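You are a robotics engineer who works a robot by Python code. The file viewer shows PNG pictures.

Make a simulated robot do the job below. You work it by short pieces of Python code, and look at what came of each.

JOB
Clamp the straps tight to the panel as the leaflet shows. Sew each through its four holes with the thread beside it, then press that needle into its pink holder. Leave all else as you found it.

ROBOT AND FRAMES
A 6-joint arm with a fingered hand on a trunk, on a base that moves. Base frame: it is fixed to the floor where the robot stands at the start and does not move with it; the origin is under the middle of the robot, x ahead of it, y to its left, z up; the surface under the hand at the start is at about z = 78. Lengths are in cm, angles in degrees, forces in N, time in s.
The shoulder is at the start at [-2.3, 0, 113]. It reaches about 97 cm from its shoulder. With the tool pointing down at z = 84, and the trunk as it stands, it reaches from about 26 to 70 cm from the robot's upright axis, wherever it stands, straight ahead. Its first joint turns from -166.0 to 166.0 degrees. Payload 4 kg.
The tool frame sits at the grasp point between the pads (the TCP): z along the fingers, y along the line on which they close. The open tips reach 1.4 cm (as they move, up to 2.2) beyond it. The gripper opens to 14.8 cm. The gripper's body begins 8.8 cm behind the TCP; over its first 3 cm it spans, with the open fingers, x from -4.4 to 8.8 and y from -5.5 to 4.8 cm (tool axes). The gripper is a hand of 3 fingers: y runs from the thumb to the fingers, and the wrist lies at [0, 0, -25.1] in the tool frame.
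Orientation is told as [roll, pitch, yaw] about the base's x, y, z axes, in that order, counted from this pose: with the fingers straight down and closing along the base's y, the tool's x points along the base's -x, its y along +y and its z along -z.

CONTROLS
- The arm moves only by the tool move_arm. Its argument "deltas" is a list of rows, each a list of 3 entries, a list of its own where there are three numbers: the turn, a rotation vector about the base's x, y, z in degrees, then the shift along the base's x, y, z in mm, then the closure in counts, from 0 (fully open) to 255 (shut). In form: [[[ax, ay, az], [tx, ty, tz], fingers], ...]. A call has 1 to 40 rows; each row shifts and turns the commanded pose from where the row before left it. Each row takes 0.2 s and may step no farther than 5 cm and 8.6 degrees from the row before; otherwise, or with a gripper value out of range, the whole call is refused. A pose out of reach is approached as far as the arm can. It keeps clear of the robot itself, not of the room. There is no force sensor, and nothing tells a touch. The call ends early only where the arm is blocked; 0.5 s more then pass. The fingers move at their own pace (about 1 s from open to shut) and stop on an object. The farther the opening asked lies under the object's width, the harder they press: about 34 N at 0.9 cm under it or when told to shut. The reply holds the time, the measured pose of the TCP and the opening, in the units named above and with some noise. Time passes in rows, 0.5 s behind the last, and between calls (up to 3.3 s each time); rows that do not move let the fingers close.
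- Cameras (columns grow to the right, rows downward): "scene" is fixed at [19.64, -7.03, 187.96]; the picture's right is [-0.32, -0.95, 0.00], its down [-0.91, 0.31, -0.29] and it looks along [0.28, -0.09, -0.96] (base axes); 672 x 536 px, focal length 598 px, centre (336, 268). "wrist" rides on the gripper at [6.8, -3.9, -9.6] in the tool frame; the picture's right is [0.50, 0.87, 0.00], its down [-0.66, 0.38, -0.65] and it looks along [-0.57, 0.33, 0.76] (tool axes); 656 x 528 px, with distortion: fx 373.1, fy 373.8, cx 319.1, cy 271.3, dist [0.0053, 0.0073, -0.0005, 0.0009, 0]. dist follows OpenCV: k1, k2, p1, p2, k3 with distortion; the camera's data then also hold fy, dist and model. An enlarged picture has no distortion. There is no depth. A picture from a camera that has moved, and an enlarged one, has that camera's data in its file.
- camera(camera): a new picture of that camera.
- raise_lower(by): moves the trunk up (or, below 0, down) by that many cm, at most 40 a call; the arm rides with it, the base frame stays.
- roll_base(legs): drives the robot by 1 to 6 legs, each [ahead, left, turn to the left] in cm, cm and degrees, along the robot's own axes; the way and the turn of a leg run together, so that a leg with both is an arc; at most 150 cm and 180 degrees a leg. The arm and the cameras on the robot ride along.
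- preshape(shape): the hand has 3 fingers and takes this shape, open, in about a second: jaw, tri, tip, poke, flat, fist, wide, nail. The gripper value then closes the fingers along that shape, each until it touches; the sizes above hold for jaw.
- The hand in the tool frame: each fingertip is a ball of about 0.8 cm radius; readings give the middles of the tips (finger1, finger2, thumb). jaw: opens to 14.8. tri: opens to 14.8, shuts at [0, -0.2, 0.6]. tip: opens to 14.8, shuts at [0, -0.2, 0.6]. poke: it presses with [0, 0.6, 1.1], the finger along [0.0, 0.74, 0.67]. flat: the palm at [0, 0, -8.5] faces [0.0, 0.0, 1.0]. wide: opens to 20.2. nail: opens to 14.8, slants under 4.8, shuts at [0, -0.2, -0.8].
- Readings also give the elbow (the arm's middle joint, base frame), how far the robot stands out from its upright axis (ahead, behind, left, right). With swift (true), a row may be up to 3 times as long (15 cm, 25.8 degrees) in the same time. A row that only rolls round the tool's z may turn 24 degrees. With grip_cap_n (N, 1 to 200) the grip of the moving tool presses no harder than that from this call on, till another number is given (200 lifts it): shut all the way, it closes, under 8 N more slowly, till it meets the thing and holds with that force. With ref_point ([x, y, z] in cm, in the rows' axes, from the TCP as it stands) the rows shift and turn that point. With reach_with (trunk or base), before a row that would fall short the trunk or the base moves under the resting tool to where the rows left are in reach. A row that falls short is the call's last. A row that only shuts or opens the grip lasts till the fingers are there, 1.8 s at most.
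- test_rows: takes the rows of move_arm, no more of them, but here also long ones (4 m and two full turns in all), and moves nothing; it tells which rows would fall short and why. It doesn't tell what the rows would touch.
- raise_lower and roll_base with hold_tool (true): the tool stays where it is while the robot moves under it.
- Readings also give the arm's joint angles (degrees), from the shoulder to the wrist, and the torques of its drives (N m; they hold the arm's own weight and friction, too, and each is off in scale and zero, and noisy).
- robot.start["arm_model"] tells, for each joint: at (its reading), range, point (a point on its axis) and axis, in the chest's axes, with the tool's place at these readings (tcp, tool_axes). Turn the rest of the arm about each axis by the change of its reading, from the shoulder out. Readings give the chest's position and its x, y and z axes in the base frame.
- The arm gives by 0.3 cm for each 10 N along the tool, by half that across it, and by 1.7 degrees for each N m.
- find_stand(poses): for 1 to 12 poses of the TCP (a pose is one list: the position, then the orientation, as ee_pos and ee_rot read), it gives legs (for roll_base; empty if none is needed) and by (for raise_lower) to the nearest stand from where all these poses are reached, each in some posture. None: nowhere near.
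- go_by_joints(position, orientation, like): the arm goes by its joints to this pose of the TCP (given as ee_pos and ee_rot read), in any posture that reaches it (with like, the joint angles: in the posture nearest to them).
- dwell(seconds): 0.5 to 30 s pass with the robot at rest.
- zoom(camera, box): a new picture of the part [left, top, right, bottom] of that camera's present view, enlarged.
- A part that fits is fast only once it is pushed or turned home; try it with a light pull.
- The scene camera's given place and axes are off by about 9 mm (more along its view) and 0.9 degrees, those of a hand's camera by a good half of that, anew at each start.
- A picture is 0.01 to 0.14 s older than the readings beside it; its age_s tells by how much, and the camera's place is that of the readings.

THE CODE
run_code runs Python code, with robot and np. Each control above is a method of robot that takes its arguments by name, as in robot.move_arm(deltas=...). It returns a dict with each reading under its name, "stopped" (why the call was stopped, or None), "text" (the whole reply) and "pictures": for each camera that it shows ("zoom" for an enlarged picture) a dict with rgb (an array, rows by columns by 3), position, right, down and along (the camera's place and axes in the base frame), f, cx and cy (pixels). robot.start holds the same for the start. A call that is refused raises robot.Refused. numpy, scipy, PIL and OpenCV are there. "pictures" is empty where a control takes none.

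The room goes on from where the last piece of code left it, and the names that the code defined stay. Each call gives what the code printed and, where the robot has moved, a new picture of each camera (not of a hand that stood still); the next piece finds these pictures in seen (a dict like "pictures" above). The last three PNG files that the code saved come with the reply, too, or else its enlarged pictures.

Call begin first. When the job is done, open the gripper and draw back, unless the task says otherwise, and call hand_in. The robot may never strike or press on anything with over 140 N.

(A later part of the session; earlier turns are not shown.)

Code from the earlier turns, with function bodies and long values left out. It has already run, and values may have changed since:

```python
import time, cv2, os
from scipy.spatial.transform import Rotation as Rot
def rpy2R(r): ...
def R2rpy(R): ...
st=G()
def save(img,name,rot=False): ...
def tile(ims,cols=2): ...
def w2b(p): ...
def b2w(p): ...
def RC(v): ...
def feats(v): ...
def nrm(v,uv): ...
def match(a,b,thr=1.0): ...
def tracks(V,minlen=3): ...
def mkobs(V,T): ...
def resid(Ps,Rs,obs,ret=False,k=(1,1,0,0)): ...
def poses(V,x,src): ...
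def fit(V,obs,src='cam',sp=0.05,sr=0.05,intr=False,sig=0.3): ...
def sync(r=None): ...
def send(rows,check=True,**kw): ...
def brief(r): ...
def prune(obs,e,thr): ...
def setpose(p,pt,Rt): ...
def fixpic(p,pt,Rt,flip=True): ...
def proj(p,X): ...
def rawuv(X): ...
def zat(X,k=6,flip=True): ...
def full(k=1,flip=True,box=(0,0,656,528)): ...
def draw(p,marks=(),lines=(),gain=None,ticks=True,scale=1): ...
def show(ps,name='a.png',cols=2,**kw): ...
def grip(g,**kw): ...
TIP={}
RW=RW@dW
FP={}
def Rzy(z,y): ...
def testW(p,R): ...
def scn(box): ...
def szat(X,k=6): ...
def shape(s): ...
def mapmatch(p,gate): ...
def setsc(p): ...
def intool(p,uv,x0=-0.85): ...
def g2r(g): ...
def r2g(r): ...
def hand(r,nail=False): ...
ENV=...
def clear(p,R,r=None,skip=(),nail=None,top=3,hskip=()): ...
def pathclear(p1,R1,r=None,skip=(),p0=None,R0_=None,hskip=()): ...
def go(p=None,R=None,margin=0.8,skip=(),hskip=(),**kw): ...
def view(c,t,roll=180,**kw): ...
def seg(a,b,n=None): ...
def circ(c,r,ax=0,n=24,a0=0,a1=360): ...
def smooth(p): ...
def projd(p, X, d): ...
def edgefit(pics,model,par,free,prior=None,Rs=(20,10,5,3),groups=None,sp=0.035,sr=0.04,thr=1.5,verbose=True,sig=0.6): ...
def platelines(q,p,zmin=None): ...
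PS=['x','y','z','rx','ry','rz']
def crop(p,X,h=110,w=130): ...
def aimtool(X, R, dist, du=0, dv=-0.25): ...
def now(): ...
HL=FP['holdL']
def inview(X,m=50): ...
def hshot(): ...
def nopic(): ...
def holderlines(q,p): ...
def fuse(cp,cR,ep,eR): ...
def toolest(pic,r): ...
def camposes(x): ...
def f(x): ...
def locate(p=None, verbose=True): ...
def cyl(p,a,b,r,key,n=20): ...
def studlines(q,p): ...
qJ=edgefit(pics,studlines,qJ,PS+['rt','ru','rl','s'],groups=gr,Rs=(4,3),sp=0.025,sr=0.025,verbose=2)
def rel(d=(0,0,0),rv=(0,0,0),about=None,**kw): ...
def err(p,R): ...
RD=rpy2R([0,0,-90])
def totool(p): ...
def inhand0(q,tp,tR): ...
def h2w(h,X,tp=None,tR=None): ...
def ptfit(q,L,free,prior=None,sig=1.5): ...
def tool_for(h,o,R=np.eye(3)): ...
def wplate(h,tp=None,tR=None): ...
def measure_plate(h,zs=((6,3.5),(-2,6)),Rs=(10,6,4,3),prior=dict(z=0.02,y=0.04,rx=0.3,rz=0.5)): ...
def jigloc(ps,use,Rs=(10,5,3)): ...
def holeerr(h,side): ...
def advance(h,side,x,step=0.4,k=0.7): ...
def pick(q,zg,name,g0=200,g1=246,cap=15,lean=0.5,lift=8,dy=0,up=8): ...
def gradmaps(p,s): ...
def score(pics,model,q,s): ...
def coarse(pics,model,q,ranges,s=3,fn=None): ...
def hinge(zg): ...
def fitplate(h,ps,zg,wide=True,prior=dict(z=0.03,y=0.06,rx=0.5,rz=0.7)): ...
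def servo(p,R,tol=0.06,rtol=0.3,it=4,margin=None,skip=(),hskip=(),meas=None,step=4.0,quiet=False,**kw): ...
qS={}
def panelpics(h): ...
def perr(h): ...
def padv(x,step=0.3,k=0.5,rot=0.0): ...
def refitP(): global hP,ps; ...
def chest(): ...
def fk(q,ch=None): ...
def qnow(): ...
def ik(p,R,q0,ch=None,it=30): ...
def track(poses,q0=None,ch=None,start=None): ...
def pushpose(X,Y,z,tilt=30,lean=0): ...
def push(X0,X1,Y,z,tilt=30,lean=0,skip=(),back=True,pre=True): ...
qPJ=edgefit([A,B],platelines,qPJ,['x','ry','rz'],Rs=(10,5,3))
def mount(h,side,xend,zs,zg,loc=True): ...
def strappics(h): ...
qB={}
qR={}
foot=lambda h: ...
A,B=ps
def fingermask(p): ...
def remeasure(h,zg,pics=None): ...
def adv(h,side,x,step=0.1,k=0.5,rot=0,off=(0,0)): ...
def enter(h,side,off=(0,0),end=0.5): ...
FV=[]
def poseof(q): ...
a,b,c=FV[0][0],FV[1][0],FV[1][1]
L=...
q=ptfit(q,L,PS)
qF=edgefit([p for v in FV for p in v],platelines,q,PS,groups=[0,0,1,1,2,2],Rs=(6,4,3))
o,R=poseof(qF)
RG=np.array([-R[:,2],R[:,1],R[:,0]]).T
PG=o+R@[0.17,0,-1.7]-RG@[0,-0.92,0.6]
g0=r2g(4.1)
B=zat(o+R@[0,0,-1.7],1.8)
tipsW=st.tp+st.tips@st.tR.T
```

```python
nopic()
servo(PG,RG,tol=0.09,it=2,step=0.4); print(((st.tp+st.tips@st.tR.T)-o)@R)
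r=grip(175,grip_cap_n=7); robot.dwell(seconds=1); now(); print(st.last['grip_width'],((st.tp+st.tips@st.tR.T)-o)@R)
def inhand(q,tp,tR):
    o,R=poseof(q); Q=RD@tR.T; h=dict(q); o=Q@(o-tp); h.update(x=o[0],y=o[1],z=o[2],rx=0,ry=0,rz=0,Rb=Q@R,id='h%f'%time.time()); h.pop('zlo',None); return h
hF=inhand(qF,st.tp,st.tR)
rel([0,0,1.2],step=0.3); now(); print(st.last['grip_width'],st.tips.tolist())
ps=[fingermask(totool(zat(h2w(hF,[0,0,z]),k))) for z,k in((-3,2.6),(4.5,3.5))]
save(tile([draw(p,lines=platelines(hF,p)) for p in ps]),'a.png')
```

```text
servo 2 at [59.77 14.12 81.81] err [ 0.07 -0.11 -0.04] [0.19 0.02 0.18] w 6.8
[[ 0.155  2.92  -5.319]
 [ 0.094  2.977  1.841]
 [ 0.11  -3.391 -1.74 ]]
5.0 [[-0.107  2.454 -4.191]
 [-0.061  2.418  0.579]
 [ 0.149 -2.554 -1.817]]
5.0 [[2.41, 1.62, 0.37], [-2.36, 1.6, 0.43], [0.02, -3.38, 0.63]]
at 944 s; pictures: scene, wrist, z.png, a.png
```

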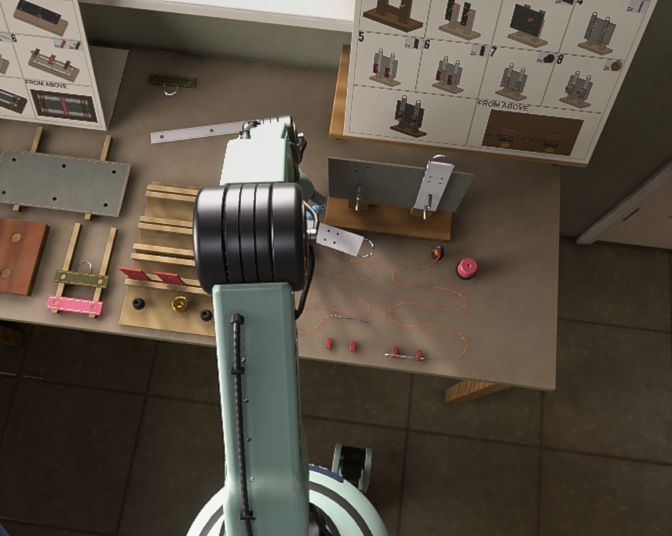

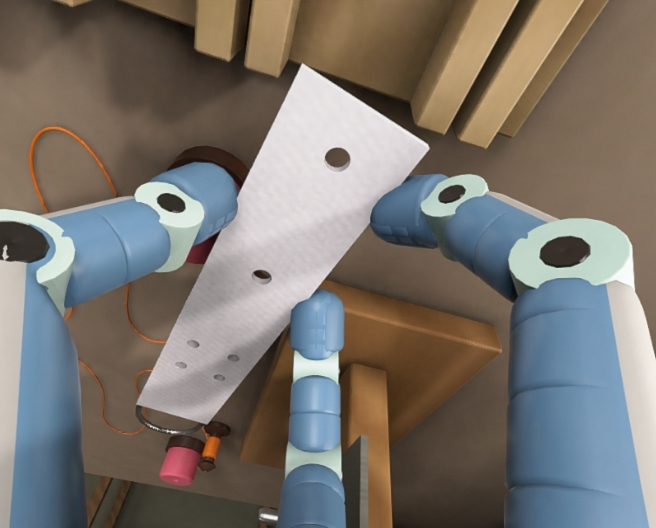

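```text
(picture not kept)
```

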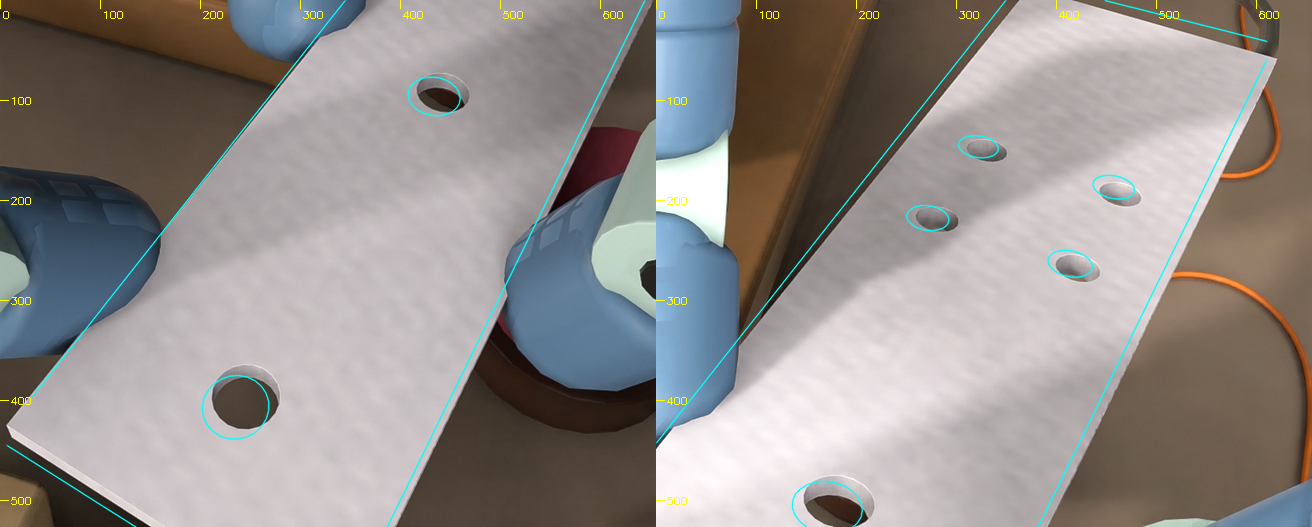

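```python
def h2t(h,X): o,R=poseof(h); return RD.T@(o+R@np.array(X,float))
def edgepics(h): return [fingermask(totool(zat(h2w(h,[0,0,z]),k))) for z,k in((-3,2.6),(4.5,3.5))]
hF=edgefit(ps,platelines,hF,PS,Rs=(20,12,6,3))
print([h2t(hF,[0.15,y,z]).round(2) for y,z in((1.9,-4.1),(1.9,0.6),(-1.9,-1.7))])
robot.dwell(seconds=5); now(); ps=edgepics(hF); hF=edgefit(ps,platelines,hF,PS,Rs=(10,6,3))
print([h2t(hF,[0.15,y,z]).round(2) for y,z in((1.9,-4.1),(1.9,0.6),(-1.9,-1.7))],st.tips.tolist(),st.last['grip_width'])
save(tile([draw(p,lines=platelines(hF,p)) for p in ps]),'a.png')
```

```text
x=-0.898(0.002) y=-1.897(0.005) z=-0.471(0.007) rx=0.198(0.020) ry=1.094(0.037) rz=1.757(0.122) | n [86, 179] med [0.4, 0.3]
[array([2.2 , 1.  , 0.47]), array([-2.49,  1.01,  0.58]), array([-0.19, -2.79,  0.64])]
x=-0.898(0.002) y=-1.897(0.005) z=-0.473(0.007) rx=0.199(0.020) ry=1.140(0.037) rz=1.746(0.120) | n [85, 181] med [0.3, 0.3]
[array([2.21, 1.  , 0.47]), array([-2.49,  1.01,  0.58]), array([-0.19, -2.79,  0.64])] [[2.41, 1.62, 0.37], [-2.36, 1.6, 0.43], [0.02, -3.38, 0.63]] 5.0
at 954 s; pictures: scene, wrist, a.png
```

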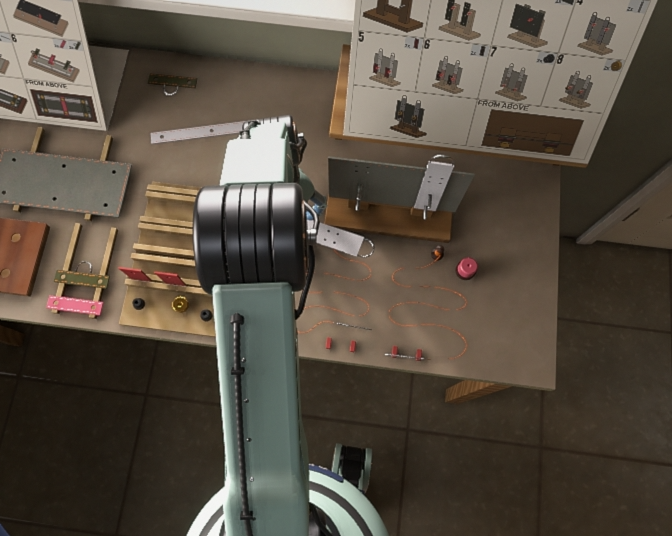

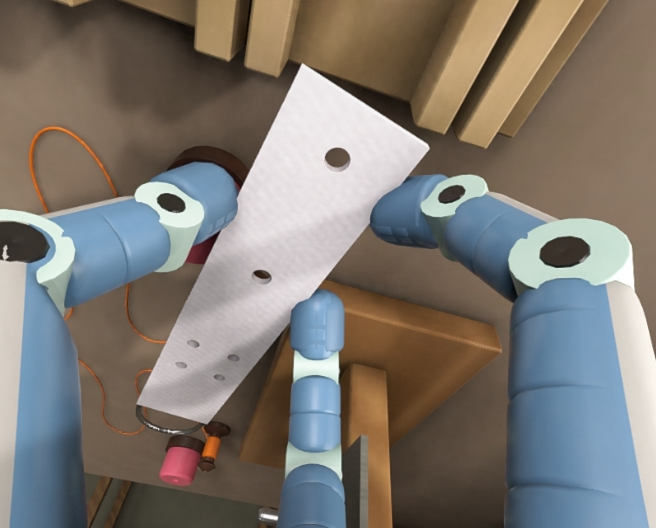

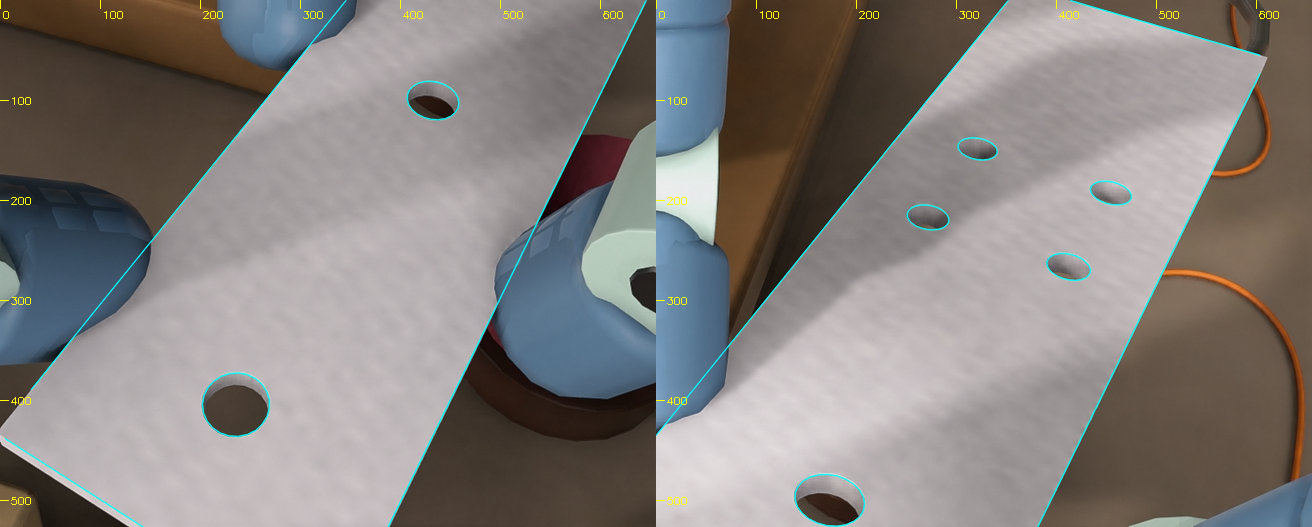

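```python
A=szat([43,4,78],4); robot.dwell(seconds=3); B=szat([43,4,78],4); show([A,B],gain=1.3)
```

```text
at 960 s; pictures: scene, wrist, a.png
```

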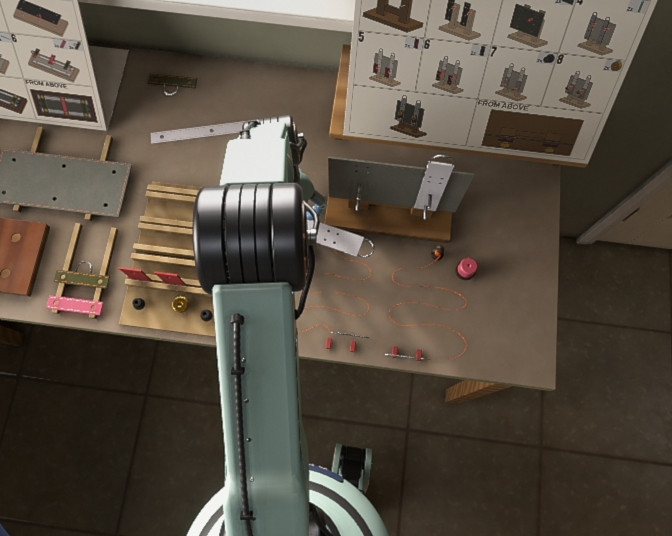

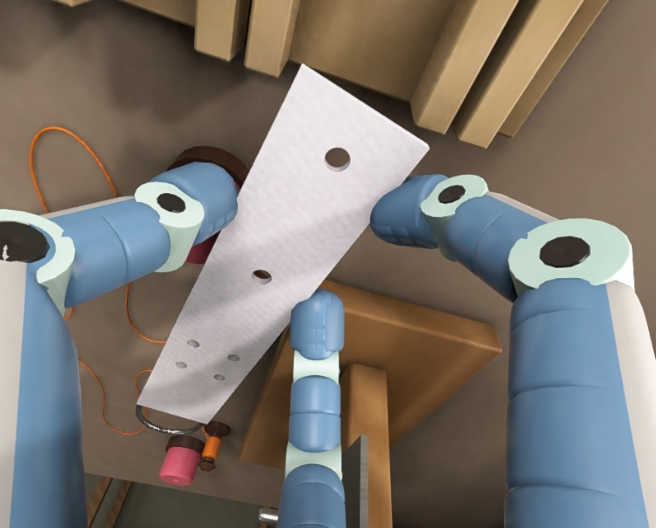

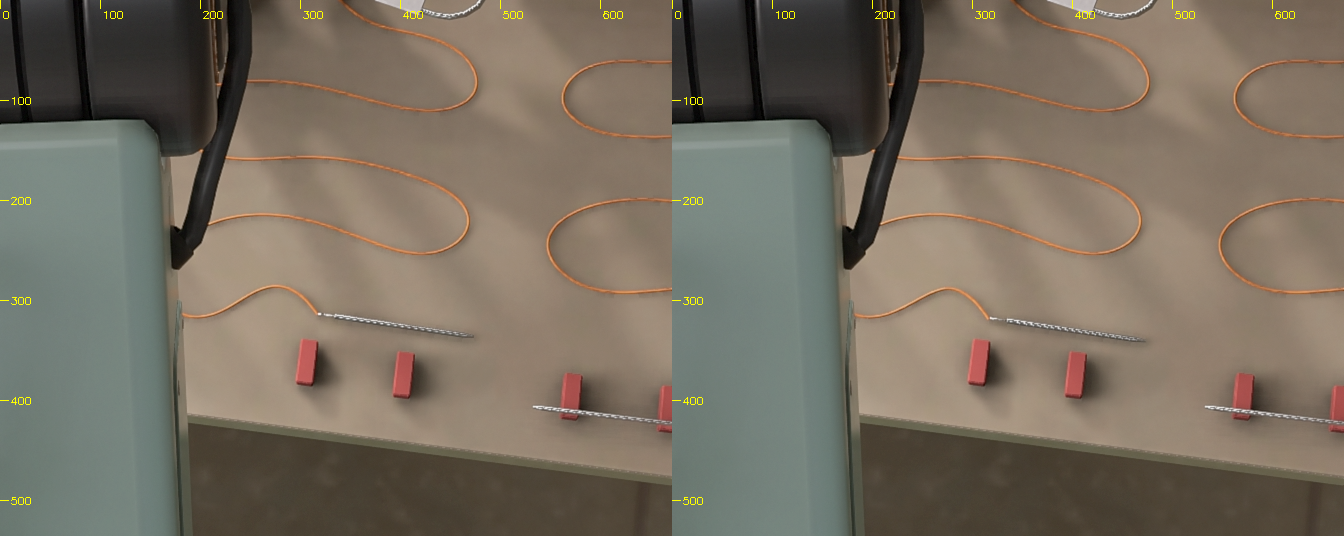

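```python
nopic()
rel([-1,0.5,3],step=1); rel([-5,1,8],step=2); rel([-2,2,14],step=2.5); now()
def tool_for(h,o,R=np.eye(3)):
    oh,Rh=poseof(h); Rt=R@Rh.T@RD; return np.array(o)-R@Rh.T@oh,Rt
p,R=tool_for(hF,TIP['LU']+[-1.7,0,0]); print(p,R)
for pp in(p,p+[2.5,0,0],p+[-3,0,0],p+[-3,8,12]):
    print(ik(pp,R,[0,20,120,0,-90,-90])[0].round(0),ik(pp,R,[0,20,120,0,-90,90])[0].round(0),clear(pp,R,3.3))
print(st.tp,qnow())
```

```text
[58.98   3.554 90.559] [[ 0.023  0.03   0.999]
 [-0.     1.    -0.03 ]
 [-1.     0.     0.023]]
[   6.   61.  134.   -2. -113.  -90.] [   6.   61.  134.   -2. -113.  270.] [(1.81, 'studLL', 'f1tip'), (1.94, 'studLU', 'f2tip'), (2.91, 'table', 'cam')]
[   5.   60.  130.   -2. -109.  -90.] [   5.   60.  130.   -2. -109.  270.] [(0.83, 'PJ', 'f1tip'), (0.84, 'GL', 'f1tip'), (1.42, 'postL', 'f1tip')]
[   6.   63.  138.   -3. -119.  -90.] [   6.   63.  138.   -3. -119.  270.] [(2.91, 'table', 'cam'), (4.07, 'studLL', 'f1tip'), (4.23, 'studLU', 'f2tip')]
[ -12.   39.  149.   16. -106.  -87.] [ -12.   39.  149.   16. -106.  273.] [(6.7, 'PJ', 'thtip'), (7.48, 'GL', 'thtip'), (10.46, 'B2', 'f11')]
[ 51.741  17.667 108.047] [-14.7  13.   99.9  -5.3  65.4  32.7]
at 969 s; pictures: scene, wrist, z.png
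```

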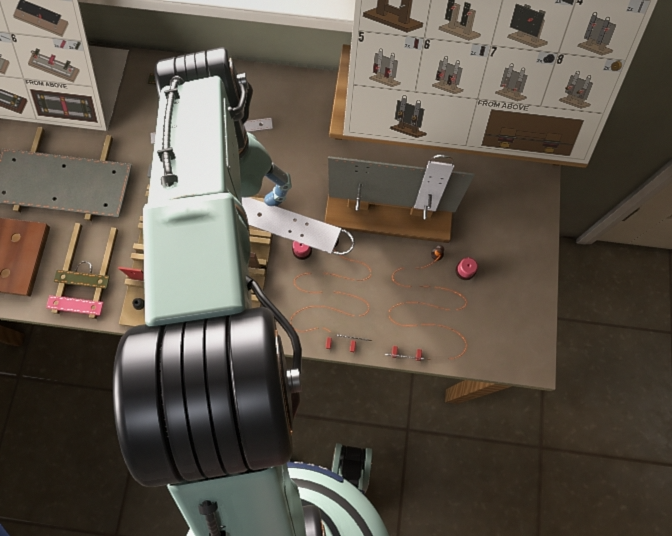

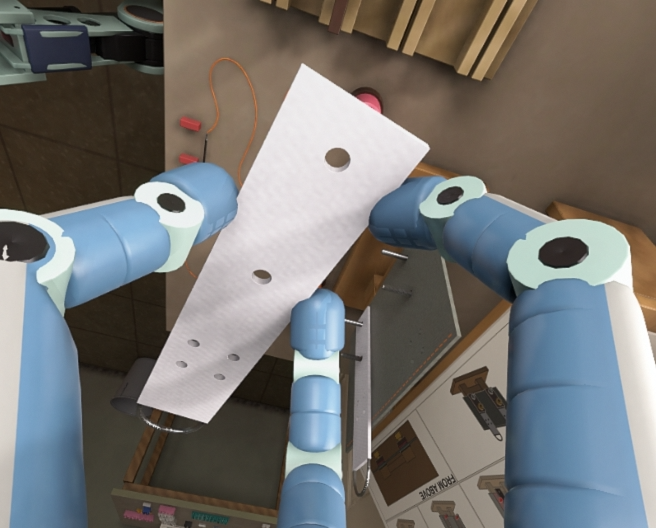

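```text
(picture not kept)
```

```python
nopic()
def roll(legs,**kw):
    now(); off=(b2w(st.p)-st.tp)
    r=robot.roll_base(legs=legs,**kw); print('base',b2w(r['robot x, y, heading'][:2]+[0]).round(2),r['robot x, y, heading'][2]+25.88,r['stopped']); st.last=r
    now(); st.p=w2b(st.tp); st.R=RW@st.tR
go([52,8,110],rpy2R([0,0,-60]),step=2.5)
roll([[-12,0,0]])
def jrows(q0,q1,n):
    ch=chest(); P=[fk(np.array(q0)+(np.array(q1)-q0)*t,ch)[:2] for t in np.linspace(0,1,n+1)]; rows=[]
    for (pa,Ra),(pb,Rb) in zip(P[:-1],P[1:]): rows.append([list(map(float,RW@Rot.from_matrix(Rb@Ra.T).as_rotvec(degrees=True))),list(map(float,10*RW@(pb-pa))),int(st.g)])
    return rows,P
def jn(q0,q1):
    n=2
    while True:
        rows,P=jrows(q0,q1,n)
        if max(np.linalg.norm(r[0]) for r in rows)<7 and max(np.linalg.norm(r[1]) for r in rows)<35: return rows,P
        n+=1
QA=np.array([0,12,112,0,30,-90.]); QB=np.array([0,35,125,0,-70,-90.])
print(qnow(),fk(QA)[0],fk(QB)[0],fk(QB)[1][:,2])
rows,P=jn(qnow(),QA); print(len(rows),min(clear(p,R,3.3,top=1)[0] for p,R in P))
rows2,P=jn(QA,QB); print(len(rows2),min(clear(p,R,3.3,top=1)[0] for p,R in P))
print(robot.test_rows(deltas=rows+rows2)['text'])
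```

```text
t 974.1 W [ 52.07   8.05 109.57] [  0.1  -0.5 -60.4] w 4.97 J [0, 7, 105, -1, 60, -27]
base [-2.41  6.08  0.  ] 2.0799999999999983 None
[ -0.2   6.9 105.2  -0.1  60.3 -27.3] [ 47.538   7.793 103.311] [ 59.232   8.215 101.995] [ 0.991  0.036 -0.128]
10 (12.96, 'PJ', 'f2tip')
10 (2.48, 'PJ', 'f2tip')
every row is in reach
fingertips at the last pose, as now bent (base frame): [[57.7, -17.1, 99.7], [58.3, -17.3, 104.3], [56.1, -21.9, 102.0]]
at 977 s; pictures: scene, wrist, z.png
```

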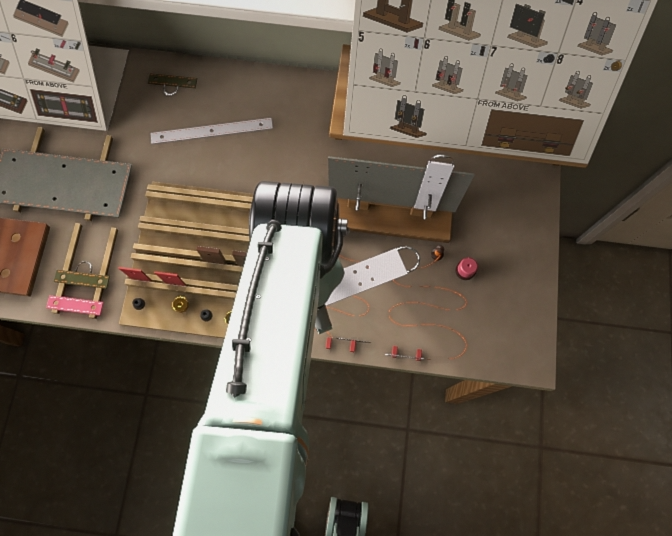

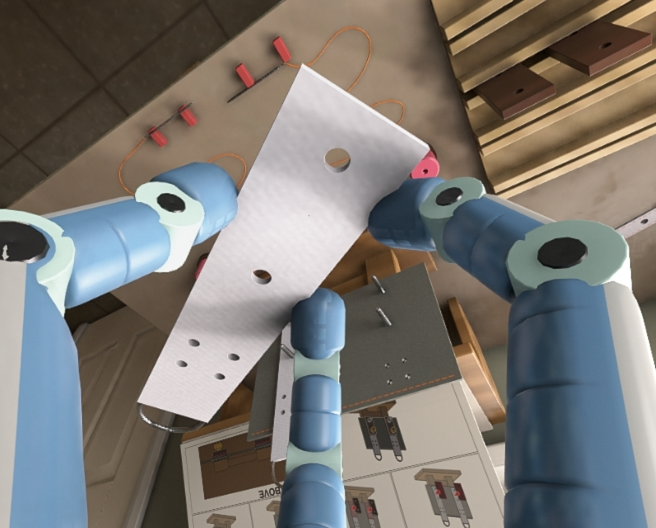

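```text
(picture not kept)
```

```python
nopic()
_hand=hand; st.held=None
def hand(r,nail=False):
    H,N=_hand(r,nail)
    if st.held is not None: H=np.r_[H,st.held]; N=N+['held']*len(st.held)
    return H,N
def holdplate(h,extra=0):
    st.held=np.array([np.r_[h2t(h,[h['t']/2,y,z]),h['t']/2] for y in np.linspace(-h['w']/2,h['w']/2,4) for z in np.linspace(h['bot'],h['top']+extra,14)])
holdplate(hF,2.6)
def jmove(q1,margin=1.5,r=None):
    rows,P=jn(qnow(),q1); c=min(clear(p,R,r,top=1)[0] for p,R in P[1:])
    if c[0]<margin: raise RuntimeError('clearance %s'%(c,))
    r_=send(rows); brief(r_); return c
QA=np.array([0,5,119,0,30,-90.]); QB=np.array([0,32,134,0,-80,-90.]); print(fk(QA)[0],fk(QB)[0],fk(QB)[1][:,2])
print(jmove(QA,r=3.3)); print(jmove(QB,r=3.3)); now()
l=locate(); 
if l: print(l[0]-st.tp)
ps=edgepics(hF); hF=edgefit(ps,platelines,hF,PS,Rs=(10,6,3))
```

```text
[ 43.27    7.639 105.005] [ 54.545   8.046 104.169] [ 0.998  0.036 -0.058]
t 983.3 W [ 43.37   7.66 104.98] [ -0.  -18.5   2. ] w 4.97 J [0, 5, 119, 0, 30, -90]
(9.4, 'PJ', 'held')
t 985.9 W [ 54.88   8.16 104.08] [ -3.4 -86.8   5.7] w 4.96 J [0, 32, 134, 0, -80, -90]
(6.53, 'PJ', 'f2tip')
few 13
x=-0.909(0.003) y=-1.877(0.005) z=-0.484(0.007) rx=0.126(0.021) ry=1.640(0.036) rz=2.169(0.123) | n [85, 171] med [0.6, 0.3]
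at 991 s; pictures: scene, wrist, z.png
```

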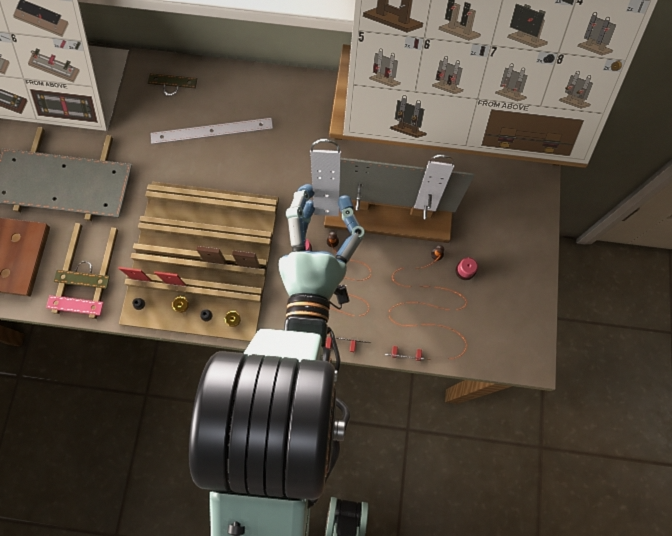

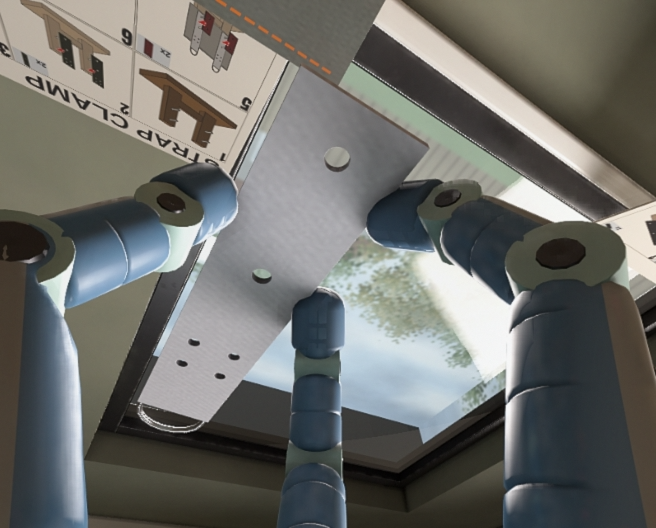

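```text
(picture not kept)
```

```python
nopic()
p,R=tool_for(hF,TIP['LU']+[-4.5,0,0]); go(p+[0,0,4],R,step=2); servo(p,R,margin=1,tol=0.1,it=3,step=2)
B=zat(TIP['LU']+[1,0,-2.5],2.5); fingermask(B); C=szat(TIP['LU']+[-2,0,-1],6)
qJ['len']=2.5; jigloc([B],('LU','LL'))
save(tile([draw(B,lines=studlines(qJ,B)+platelines(qPJ,B),gain=1.3),draw(C,lines=studlines(qJ,C)+platelines(wplate2(hF),C),gain=1.2)]),'a.png') if False else None
def wplate(h,tp=None,tR=None):
    tp=st.tp if tp is None else tp; tR=st.tR if tR is None else tR
    o,R=poseof(h); Q=tR@RD.T; o=tp+Q@o; q=dict(h); q.update(x=o[0],y=o[1],z=o[2],rx=0,ry=0,rz=0,Rb=Q@R,id='w%f'%time.time()); return q
save(tile([draw(B,lines=studlines(qJ,B)+platelines(qPJ,B),gain=1.3),draw(C,lines=studlines(qJ,C)+platelines(wplate(hF),C),gain=1.2)]),'a.png')
```

```text
t 996.1 W [56.36  3.5  94.58] [-178.8  -88.   176.7] w 4.96 J [4, 53, 123, 0, -95, -90]
servo 3 at [56.25  3.36 90.57] err [-0.06  0.21  0.  ] [-0.28 -0.1  -0.06] w 4.96
jigloc [ 0.     0.038 -0.035] [-0.002  0.006  0.007]
at 1001 s; pictures: scene, wrist, z.png, a.png
```

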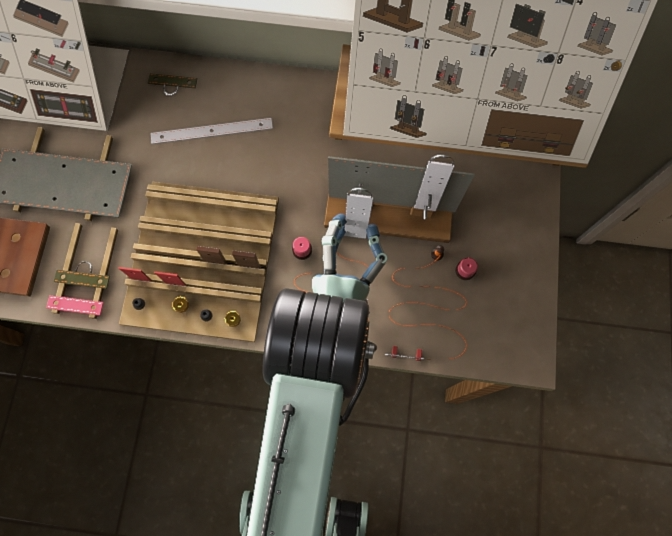

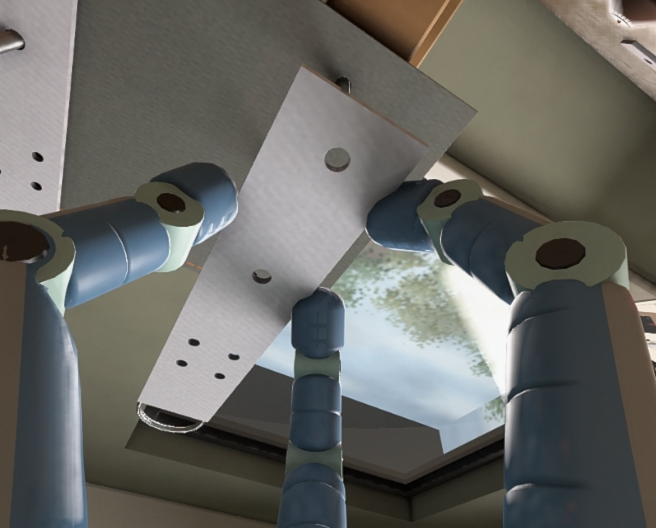

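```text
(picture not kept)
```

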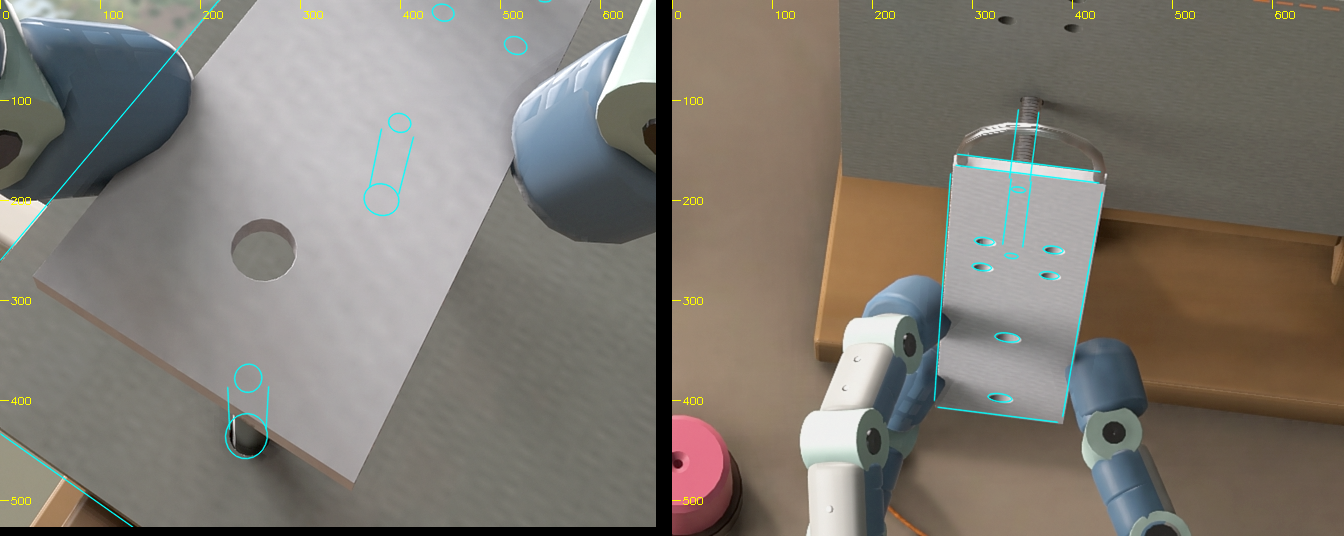

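```python
nopic()
adv(hF,'L',-1.6,step=0.8,k=0.8,rot=0.5)
enter(hF,'L',off=(-0.03,0))
B=zat(TIP['LU']+[0,0,-2.5],2.5); C=szat(TIP['LU']+[0,0,-1],6); q=wplate(hF)
save(tile([draw(p,lines=platelines(q,p),gain=1.2) for p in(B,C)]),'a.png')
```

```text
holes [-1.68  0.06  0.03] [-1.68  0.05  0.03]
holes [-0.63  0.11  0.07] [-0.62  0.1   0.07]
holes [-0.5   0.15  0.02] [-0.5   0.13  0.02]
holes [-0.45  0.03 -0.03] [-0.44  0.02 -0.03]
holes [-0.16 -0.21  0.01] [-0.15 -0.22  0.01]
holes [ 0.13 -0.09  0.1 ] [ 0.13 -0.11  0.1 ]
holes [ 0.55 -0.02  0.06] [ 0.55 -0.03  0.06]
at 1017 s; pictures: scene, wrist, z.png, a.png
```

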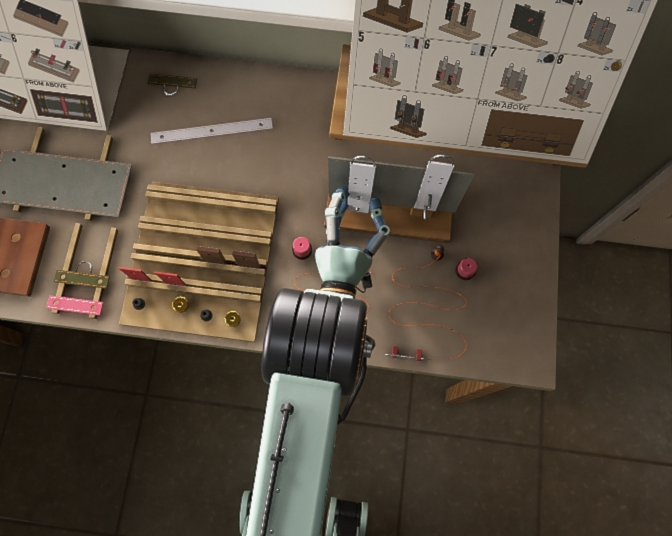

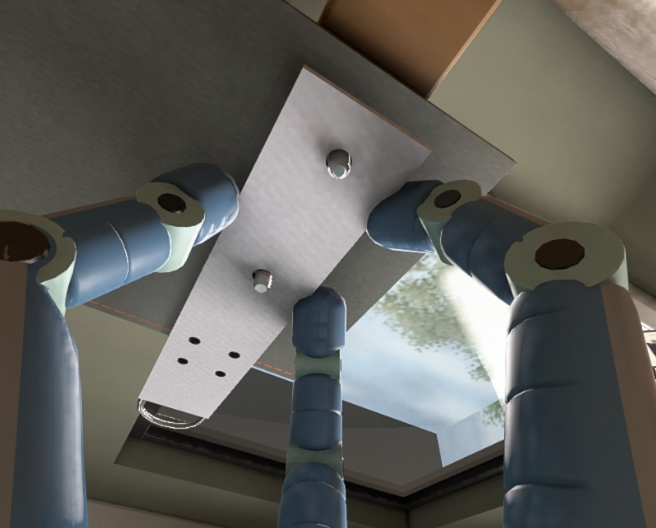

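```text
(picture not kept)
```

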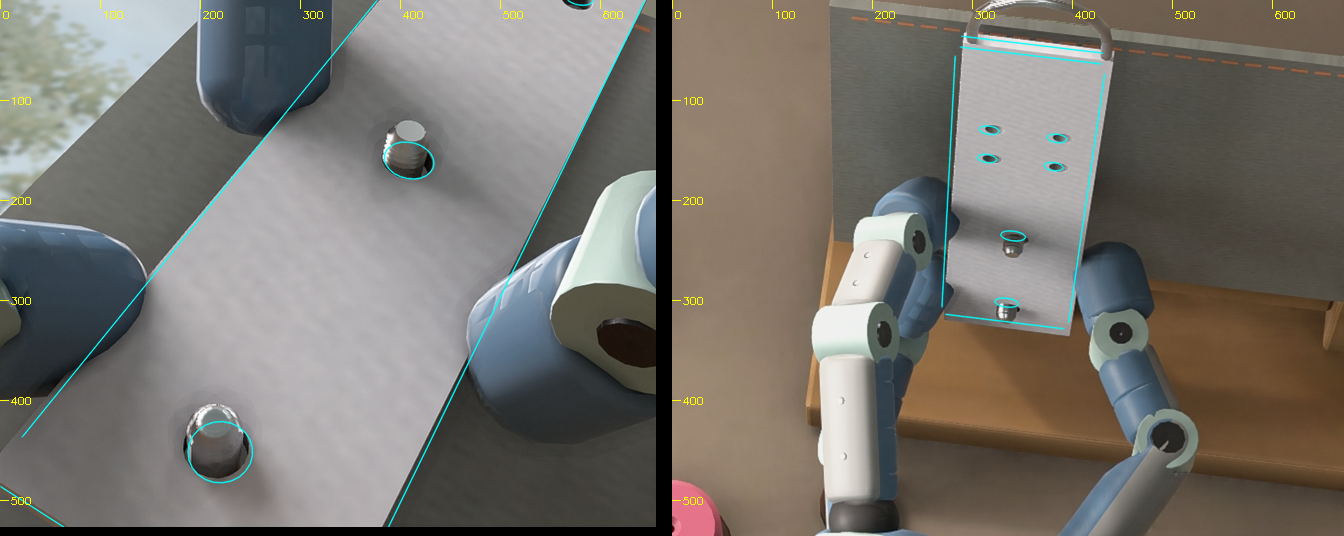

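```python
nopic()
adv(hF,'L',1.1,step=0.15,k=0.4); adv(hF,'L',1.65,step=0.15,k=0.4)
grip(140); st.held=None; rel([-5,0,0],step=1); grip(244)
ENV['SL']=([63.0,0.7,85.9],[63.85,4.6,106.6])
RH=Rzy([1,0,0],[0,1,0])
def hpush(Y,X1,z=89.97,X0=59.3,R=RH,dy=0.6):
    p=np.array([X0-1.35,Y+dy,z]); go(p,R,quiet=True); servo(p,R,tol=0.15,rtol=0.8,it=2,quiet=True)
    print(clear([X1-1.4,Y+dy,z],R,top=8)[-5:])
    rel([X1-1.35-st.tp[0],0,0],step=0.25); now(); print('pushed',(st.tp+st.tips@st.tR.T+[0.8,0,0]).round(2).tolist())
    rel([X0-X1,0,0],step=1)
hpush(2.64,63.8); hpush(-9.36,63.8)
rel([-3,0,0]); now()
def stackpics(): return [szat([63,y,97],6) for y in(2.64,-9.36)]
qSL=dict(qS[1],id='SL',x=63.52,y=2.643,z=92.42,rx=0,ry=0,rz=0,w=3.8); qSL.pop('zlo'); qSR=dict(qSL,id='SR',y=-9.357)
save(tile([draw(p,lines=platelines(q,p),gain=1.1) for p,q in zip(stackpics(),(qSL,qSR))]),'a.png')
```

```text
holes [ 0.91 -0.18 -0.04] [ 0.91 -0.2  -0.04]
holes [ 1.7   0.13 -0.01] [ 1.71  0.11 -0.01]
[(0.43, 'studLL', 'f12'), (0.52, 'studLU', 'f22'), (0.55, 'postL', 'f1tip'), (2.57, 'table', 'cam'), (4.21, 'spoolL', 'f11')]
pushed [[63.37, 3.71, 89.14], [63.42, 3.71, 90.96], [63.44, 2.13, 90.08]]
[(0.41, 'studRL', 'f12'), (0.51, 'studRU', 'f22'), (0.55, 'postR', 'f1tip'), (2.57, 'table', 'cam'), (2.75, 'holdR', 'cam')]
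pushed [[63.5, -8.6, 89.17], [63.49, -8.44, 90.81], [63.63, -10.11, 90.07]]
at 1050 s; pictures: scene, wrist, z.png, a.png
```

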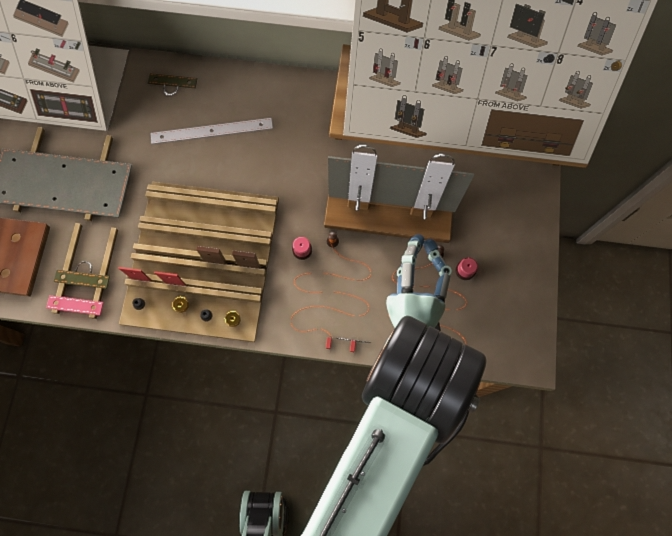

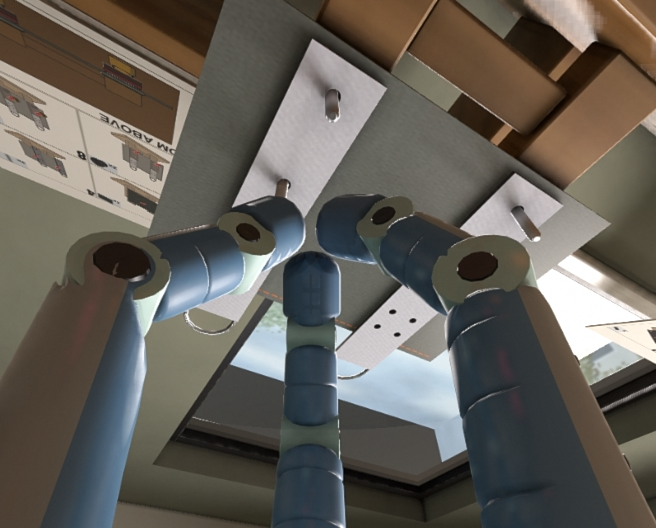

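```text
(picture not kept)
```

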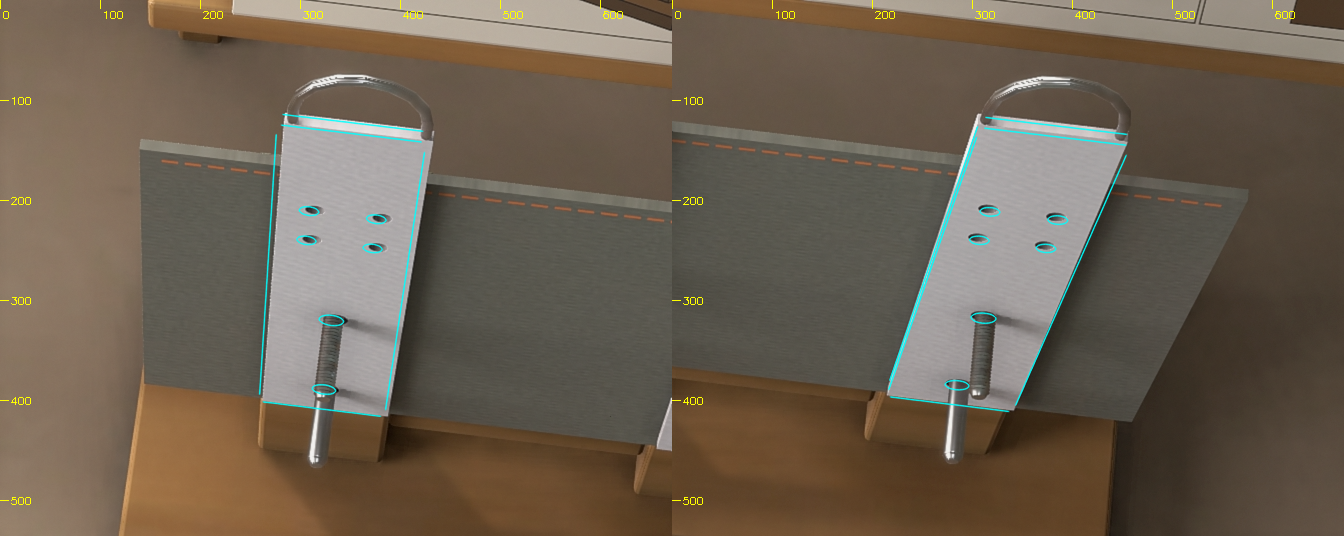

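```python
nopic()
go([54,6,100]); jmove(QB); jmove(QA); grip(0)
go([42,22,103],rpy2R([0,0,-30]))
KV=[]
for c,t in [([31,44,100],[46,33,83]),([28,30,100],[46,31,83]),([34,14,101],[46,30,83])]:
    view(c,t,margin=1.5); KV.append(dict(R0=zat([45.2,40.1,83.8],3.6),R1=zat([45.2,33.8,83.8],3.6),B0=zat([50.3,27.5,83.8],4),B1=zat([50.3,21.2,83.8],4),**{k:zat(FP[k],6) for k in('C1','C2','N1','N2') if inview(FP[k],10)}))
for i,yr in enumerate((40.1,33.8)):
    pics=[v['R%d'%i] for v in KV]
    q=dict(id='R%d'%i,x=45.1,y=yr,z=85.3,rx=0,ry=0,rz=0,w=4.0,top=1.8,bot=-6.5,t=0.3,rs=0.35,zlo=-4.3)
    q=coarse(pics,platelines,q,dict(x=np.arange(-.3,.31,.1),z=np.arange(-.4,.41,.1),y=[-.1,0,.1],ry=[-1.5,0,1.5]),3)
    qR[i]=edgefit(pics,platelines,q,PS+['w','top','t','rs'],groups=[0,1,2],Rs=(8,5,3))
    pics=[v['B%d'%i] for v in KV]; q=dict(qB[i],z=85.3,top=1.8)
    q=coarse(pics,platelines,q,dict(x=np.arange(-.3,.31,.1),z=np.arange(-.4,.41,.1),y=[-.1,0,.1],ry=[-1.5,0,1.5]),3)
    qB[i]=edgefit(pics,platelines,q,PS+['w','top','t','rs'],groups=[0,1,2],Rs=(8,5,3))
print([list(v) for v in KV])
save(tile([draw(KV[0]['R0'],lines=platelines(qR[0],KV[0]['R0'])),draw(KV[2]['B1'],lines=platelines(qB[1],KV[2]['B1']),gain=1.3),draw(KV[1]['C2'],gain=1.5),draw(KV[1]['N1'],gain=1.2)]),'a.png')
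```

```text
t 1055.0 W [53.62  5.92 99.78] [ 151.   -89.9 -151. ] w 0.69 J [2, 42, 133, 0, -92, -90]
t 1056.2 W [ 54.67   8.11 104.3 ] [  2.4 -86.3  -0.2] w 0.69 J [0, 32, 134, 0, -79, -90]
t 1058.9 W [ 43.43   7.61 105.31] [  0.1 -19.1   2. ] w 0.69 J [0, 5, 119, 0, 30, -90]
t 1062.0 W [ 41.52  22.01 103.05] [ -0.2   0.  -30.2] w 14.69 J [-18, 18, 102, -3, 54, -38]
t 1063.8 W [37.78 38.62 91.49] [  3.2  -6.2 -67. ] w 14.69 J [-39, 34, 98, -17, 42, 30]
t 1067.1 W [36.41 30.37 91.35] [  3.2  -5.4 -27.2] w 14.69 J [-31, 26, 114, -14, 29, -19]
t 1070.6 W [39.23 21.13 92.36] [ 3.8 -6.3 22.7] w 14.69 J [-15, 22, 117, 5, 28, -101]
x=45.137(0.038) y=40.187(0.029) z=85.590(0.038) rx=-0.065(0.061) ry=-0.028(0.093) rz=-0.299(0.094) w=3.962(0.010) top=1.802(0.008) t=0.254(0.004) rs=0.378(0.004) | n [194, 189, 194] med [0.5, 0.4, 0.3]
x=50.086(0.043) y=27.607(0.025) z=85.610(0.036) rx=0.009(0.065) ry=0.093(0.112) rz=-0.324(0.121) w=3.937(0.009) top=1.810(0.007) t=0.751(0.006) rs=0.379(0.004) | n [155, 153, 194] med [0.4, 0.4, 0.6]
x=45.176(0.035) y=33.944(0.026) z=85.544(0.036) rx=-0.146(0.064) ry=-0.028(0.084) rz=-1.064(0.093) w=4.035(0.009) top=1.816(0.009) t=0.278(0.005) rs=0.364(0.005) | n [156, 154, 194] med [0.5, 0.5, 0.3]
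x=50.245(0.044) y=21.216(0.028) z=85.524(0.038) rx=0.773(0.074) ry=0.917(0.124) rz=1.380(0.108) w=4.046(0.010) top=1.795(0.008) t=0.739(0.005) rs=0.364(0.005) | n [193, 194, 121] med [0.2, 0.4, 0.6]
[['R0', 'R1', 'B0', 'B1', 'C1', 'C2', 'N1', 'N2'], ['R0', 'R1', 'B0', 'B1', 'C1', 'C2', 'N1', 'N2'], ['R0', 'R1', 'B0', 'B1', 'C1', 'C2', 'N1', 'N2']]
at 1072 s; pictures: scene, wrist, z.png, a.png
```

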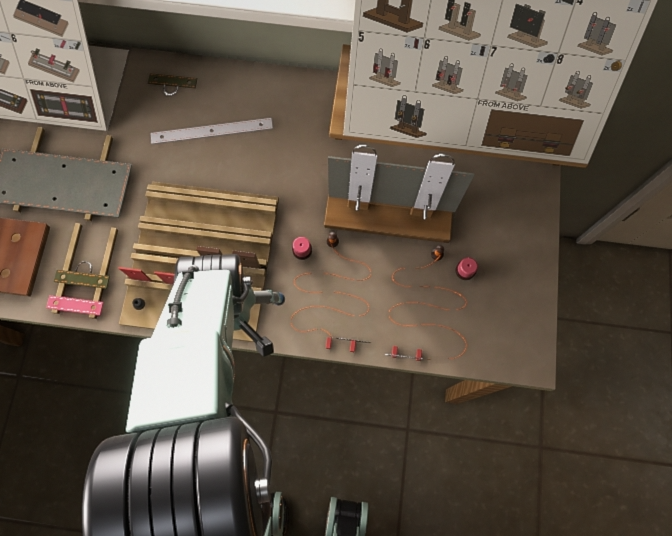

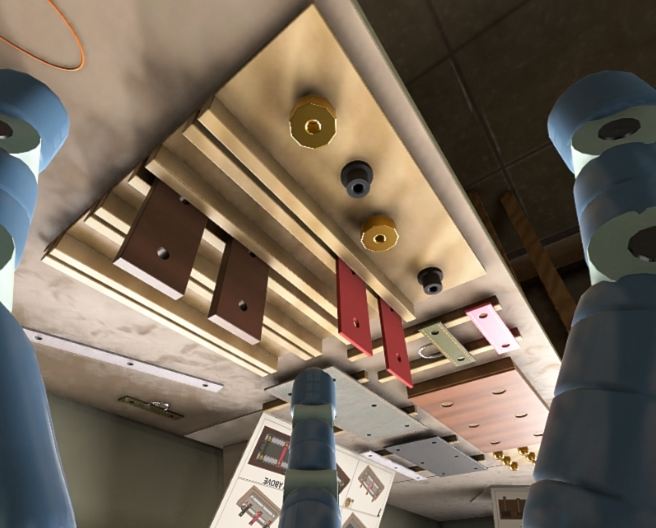

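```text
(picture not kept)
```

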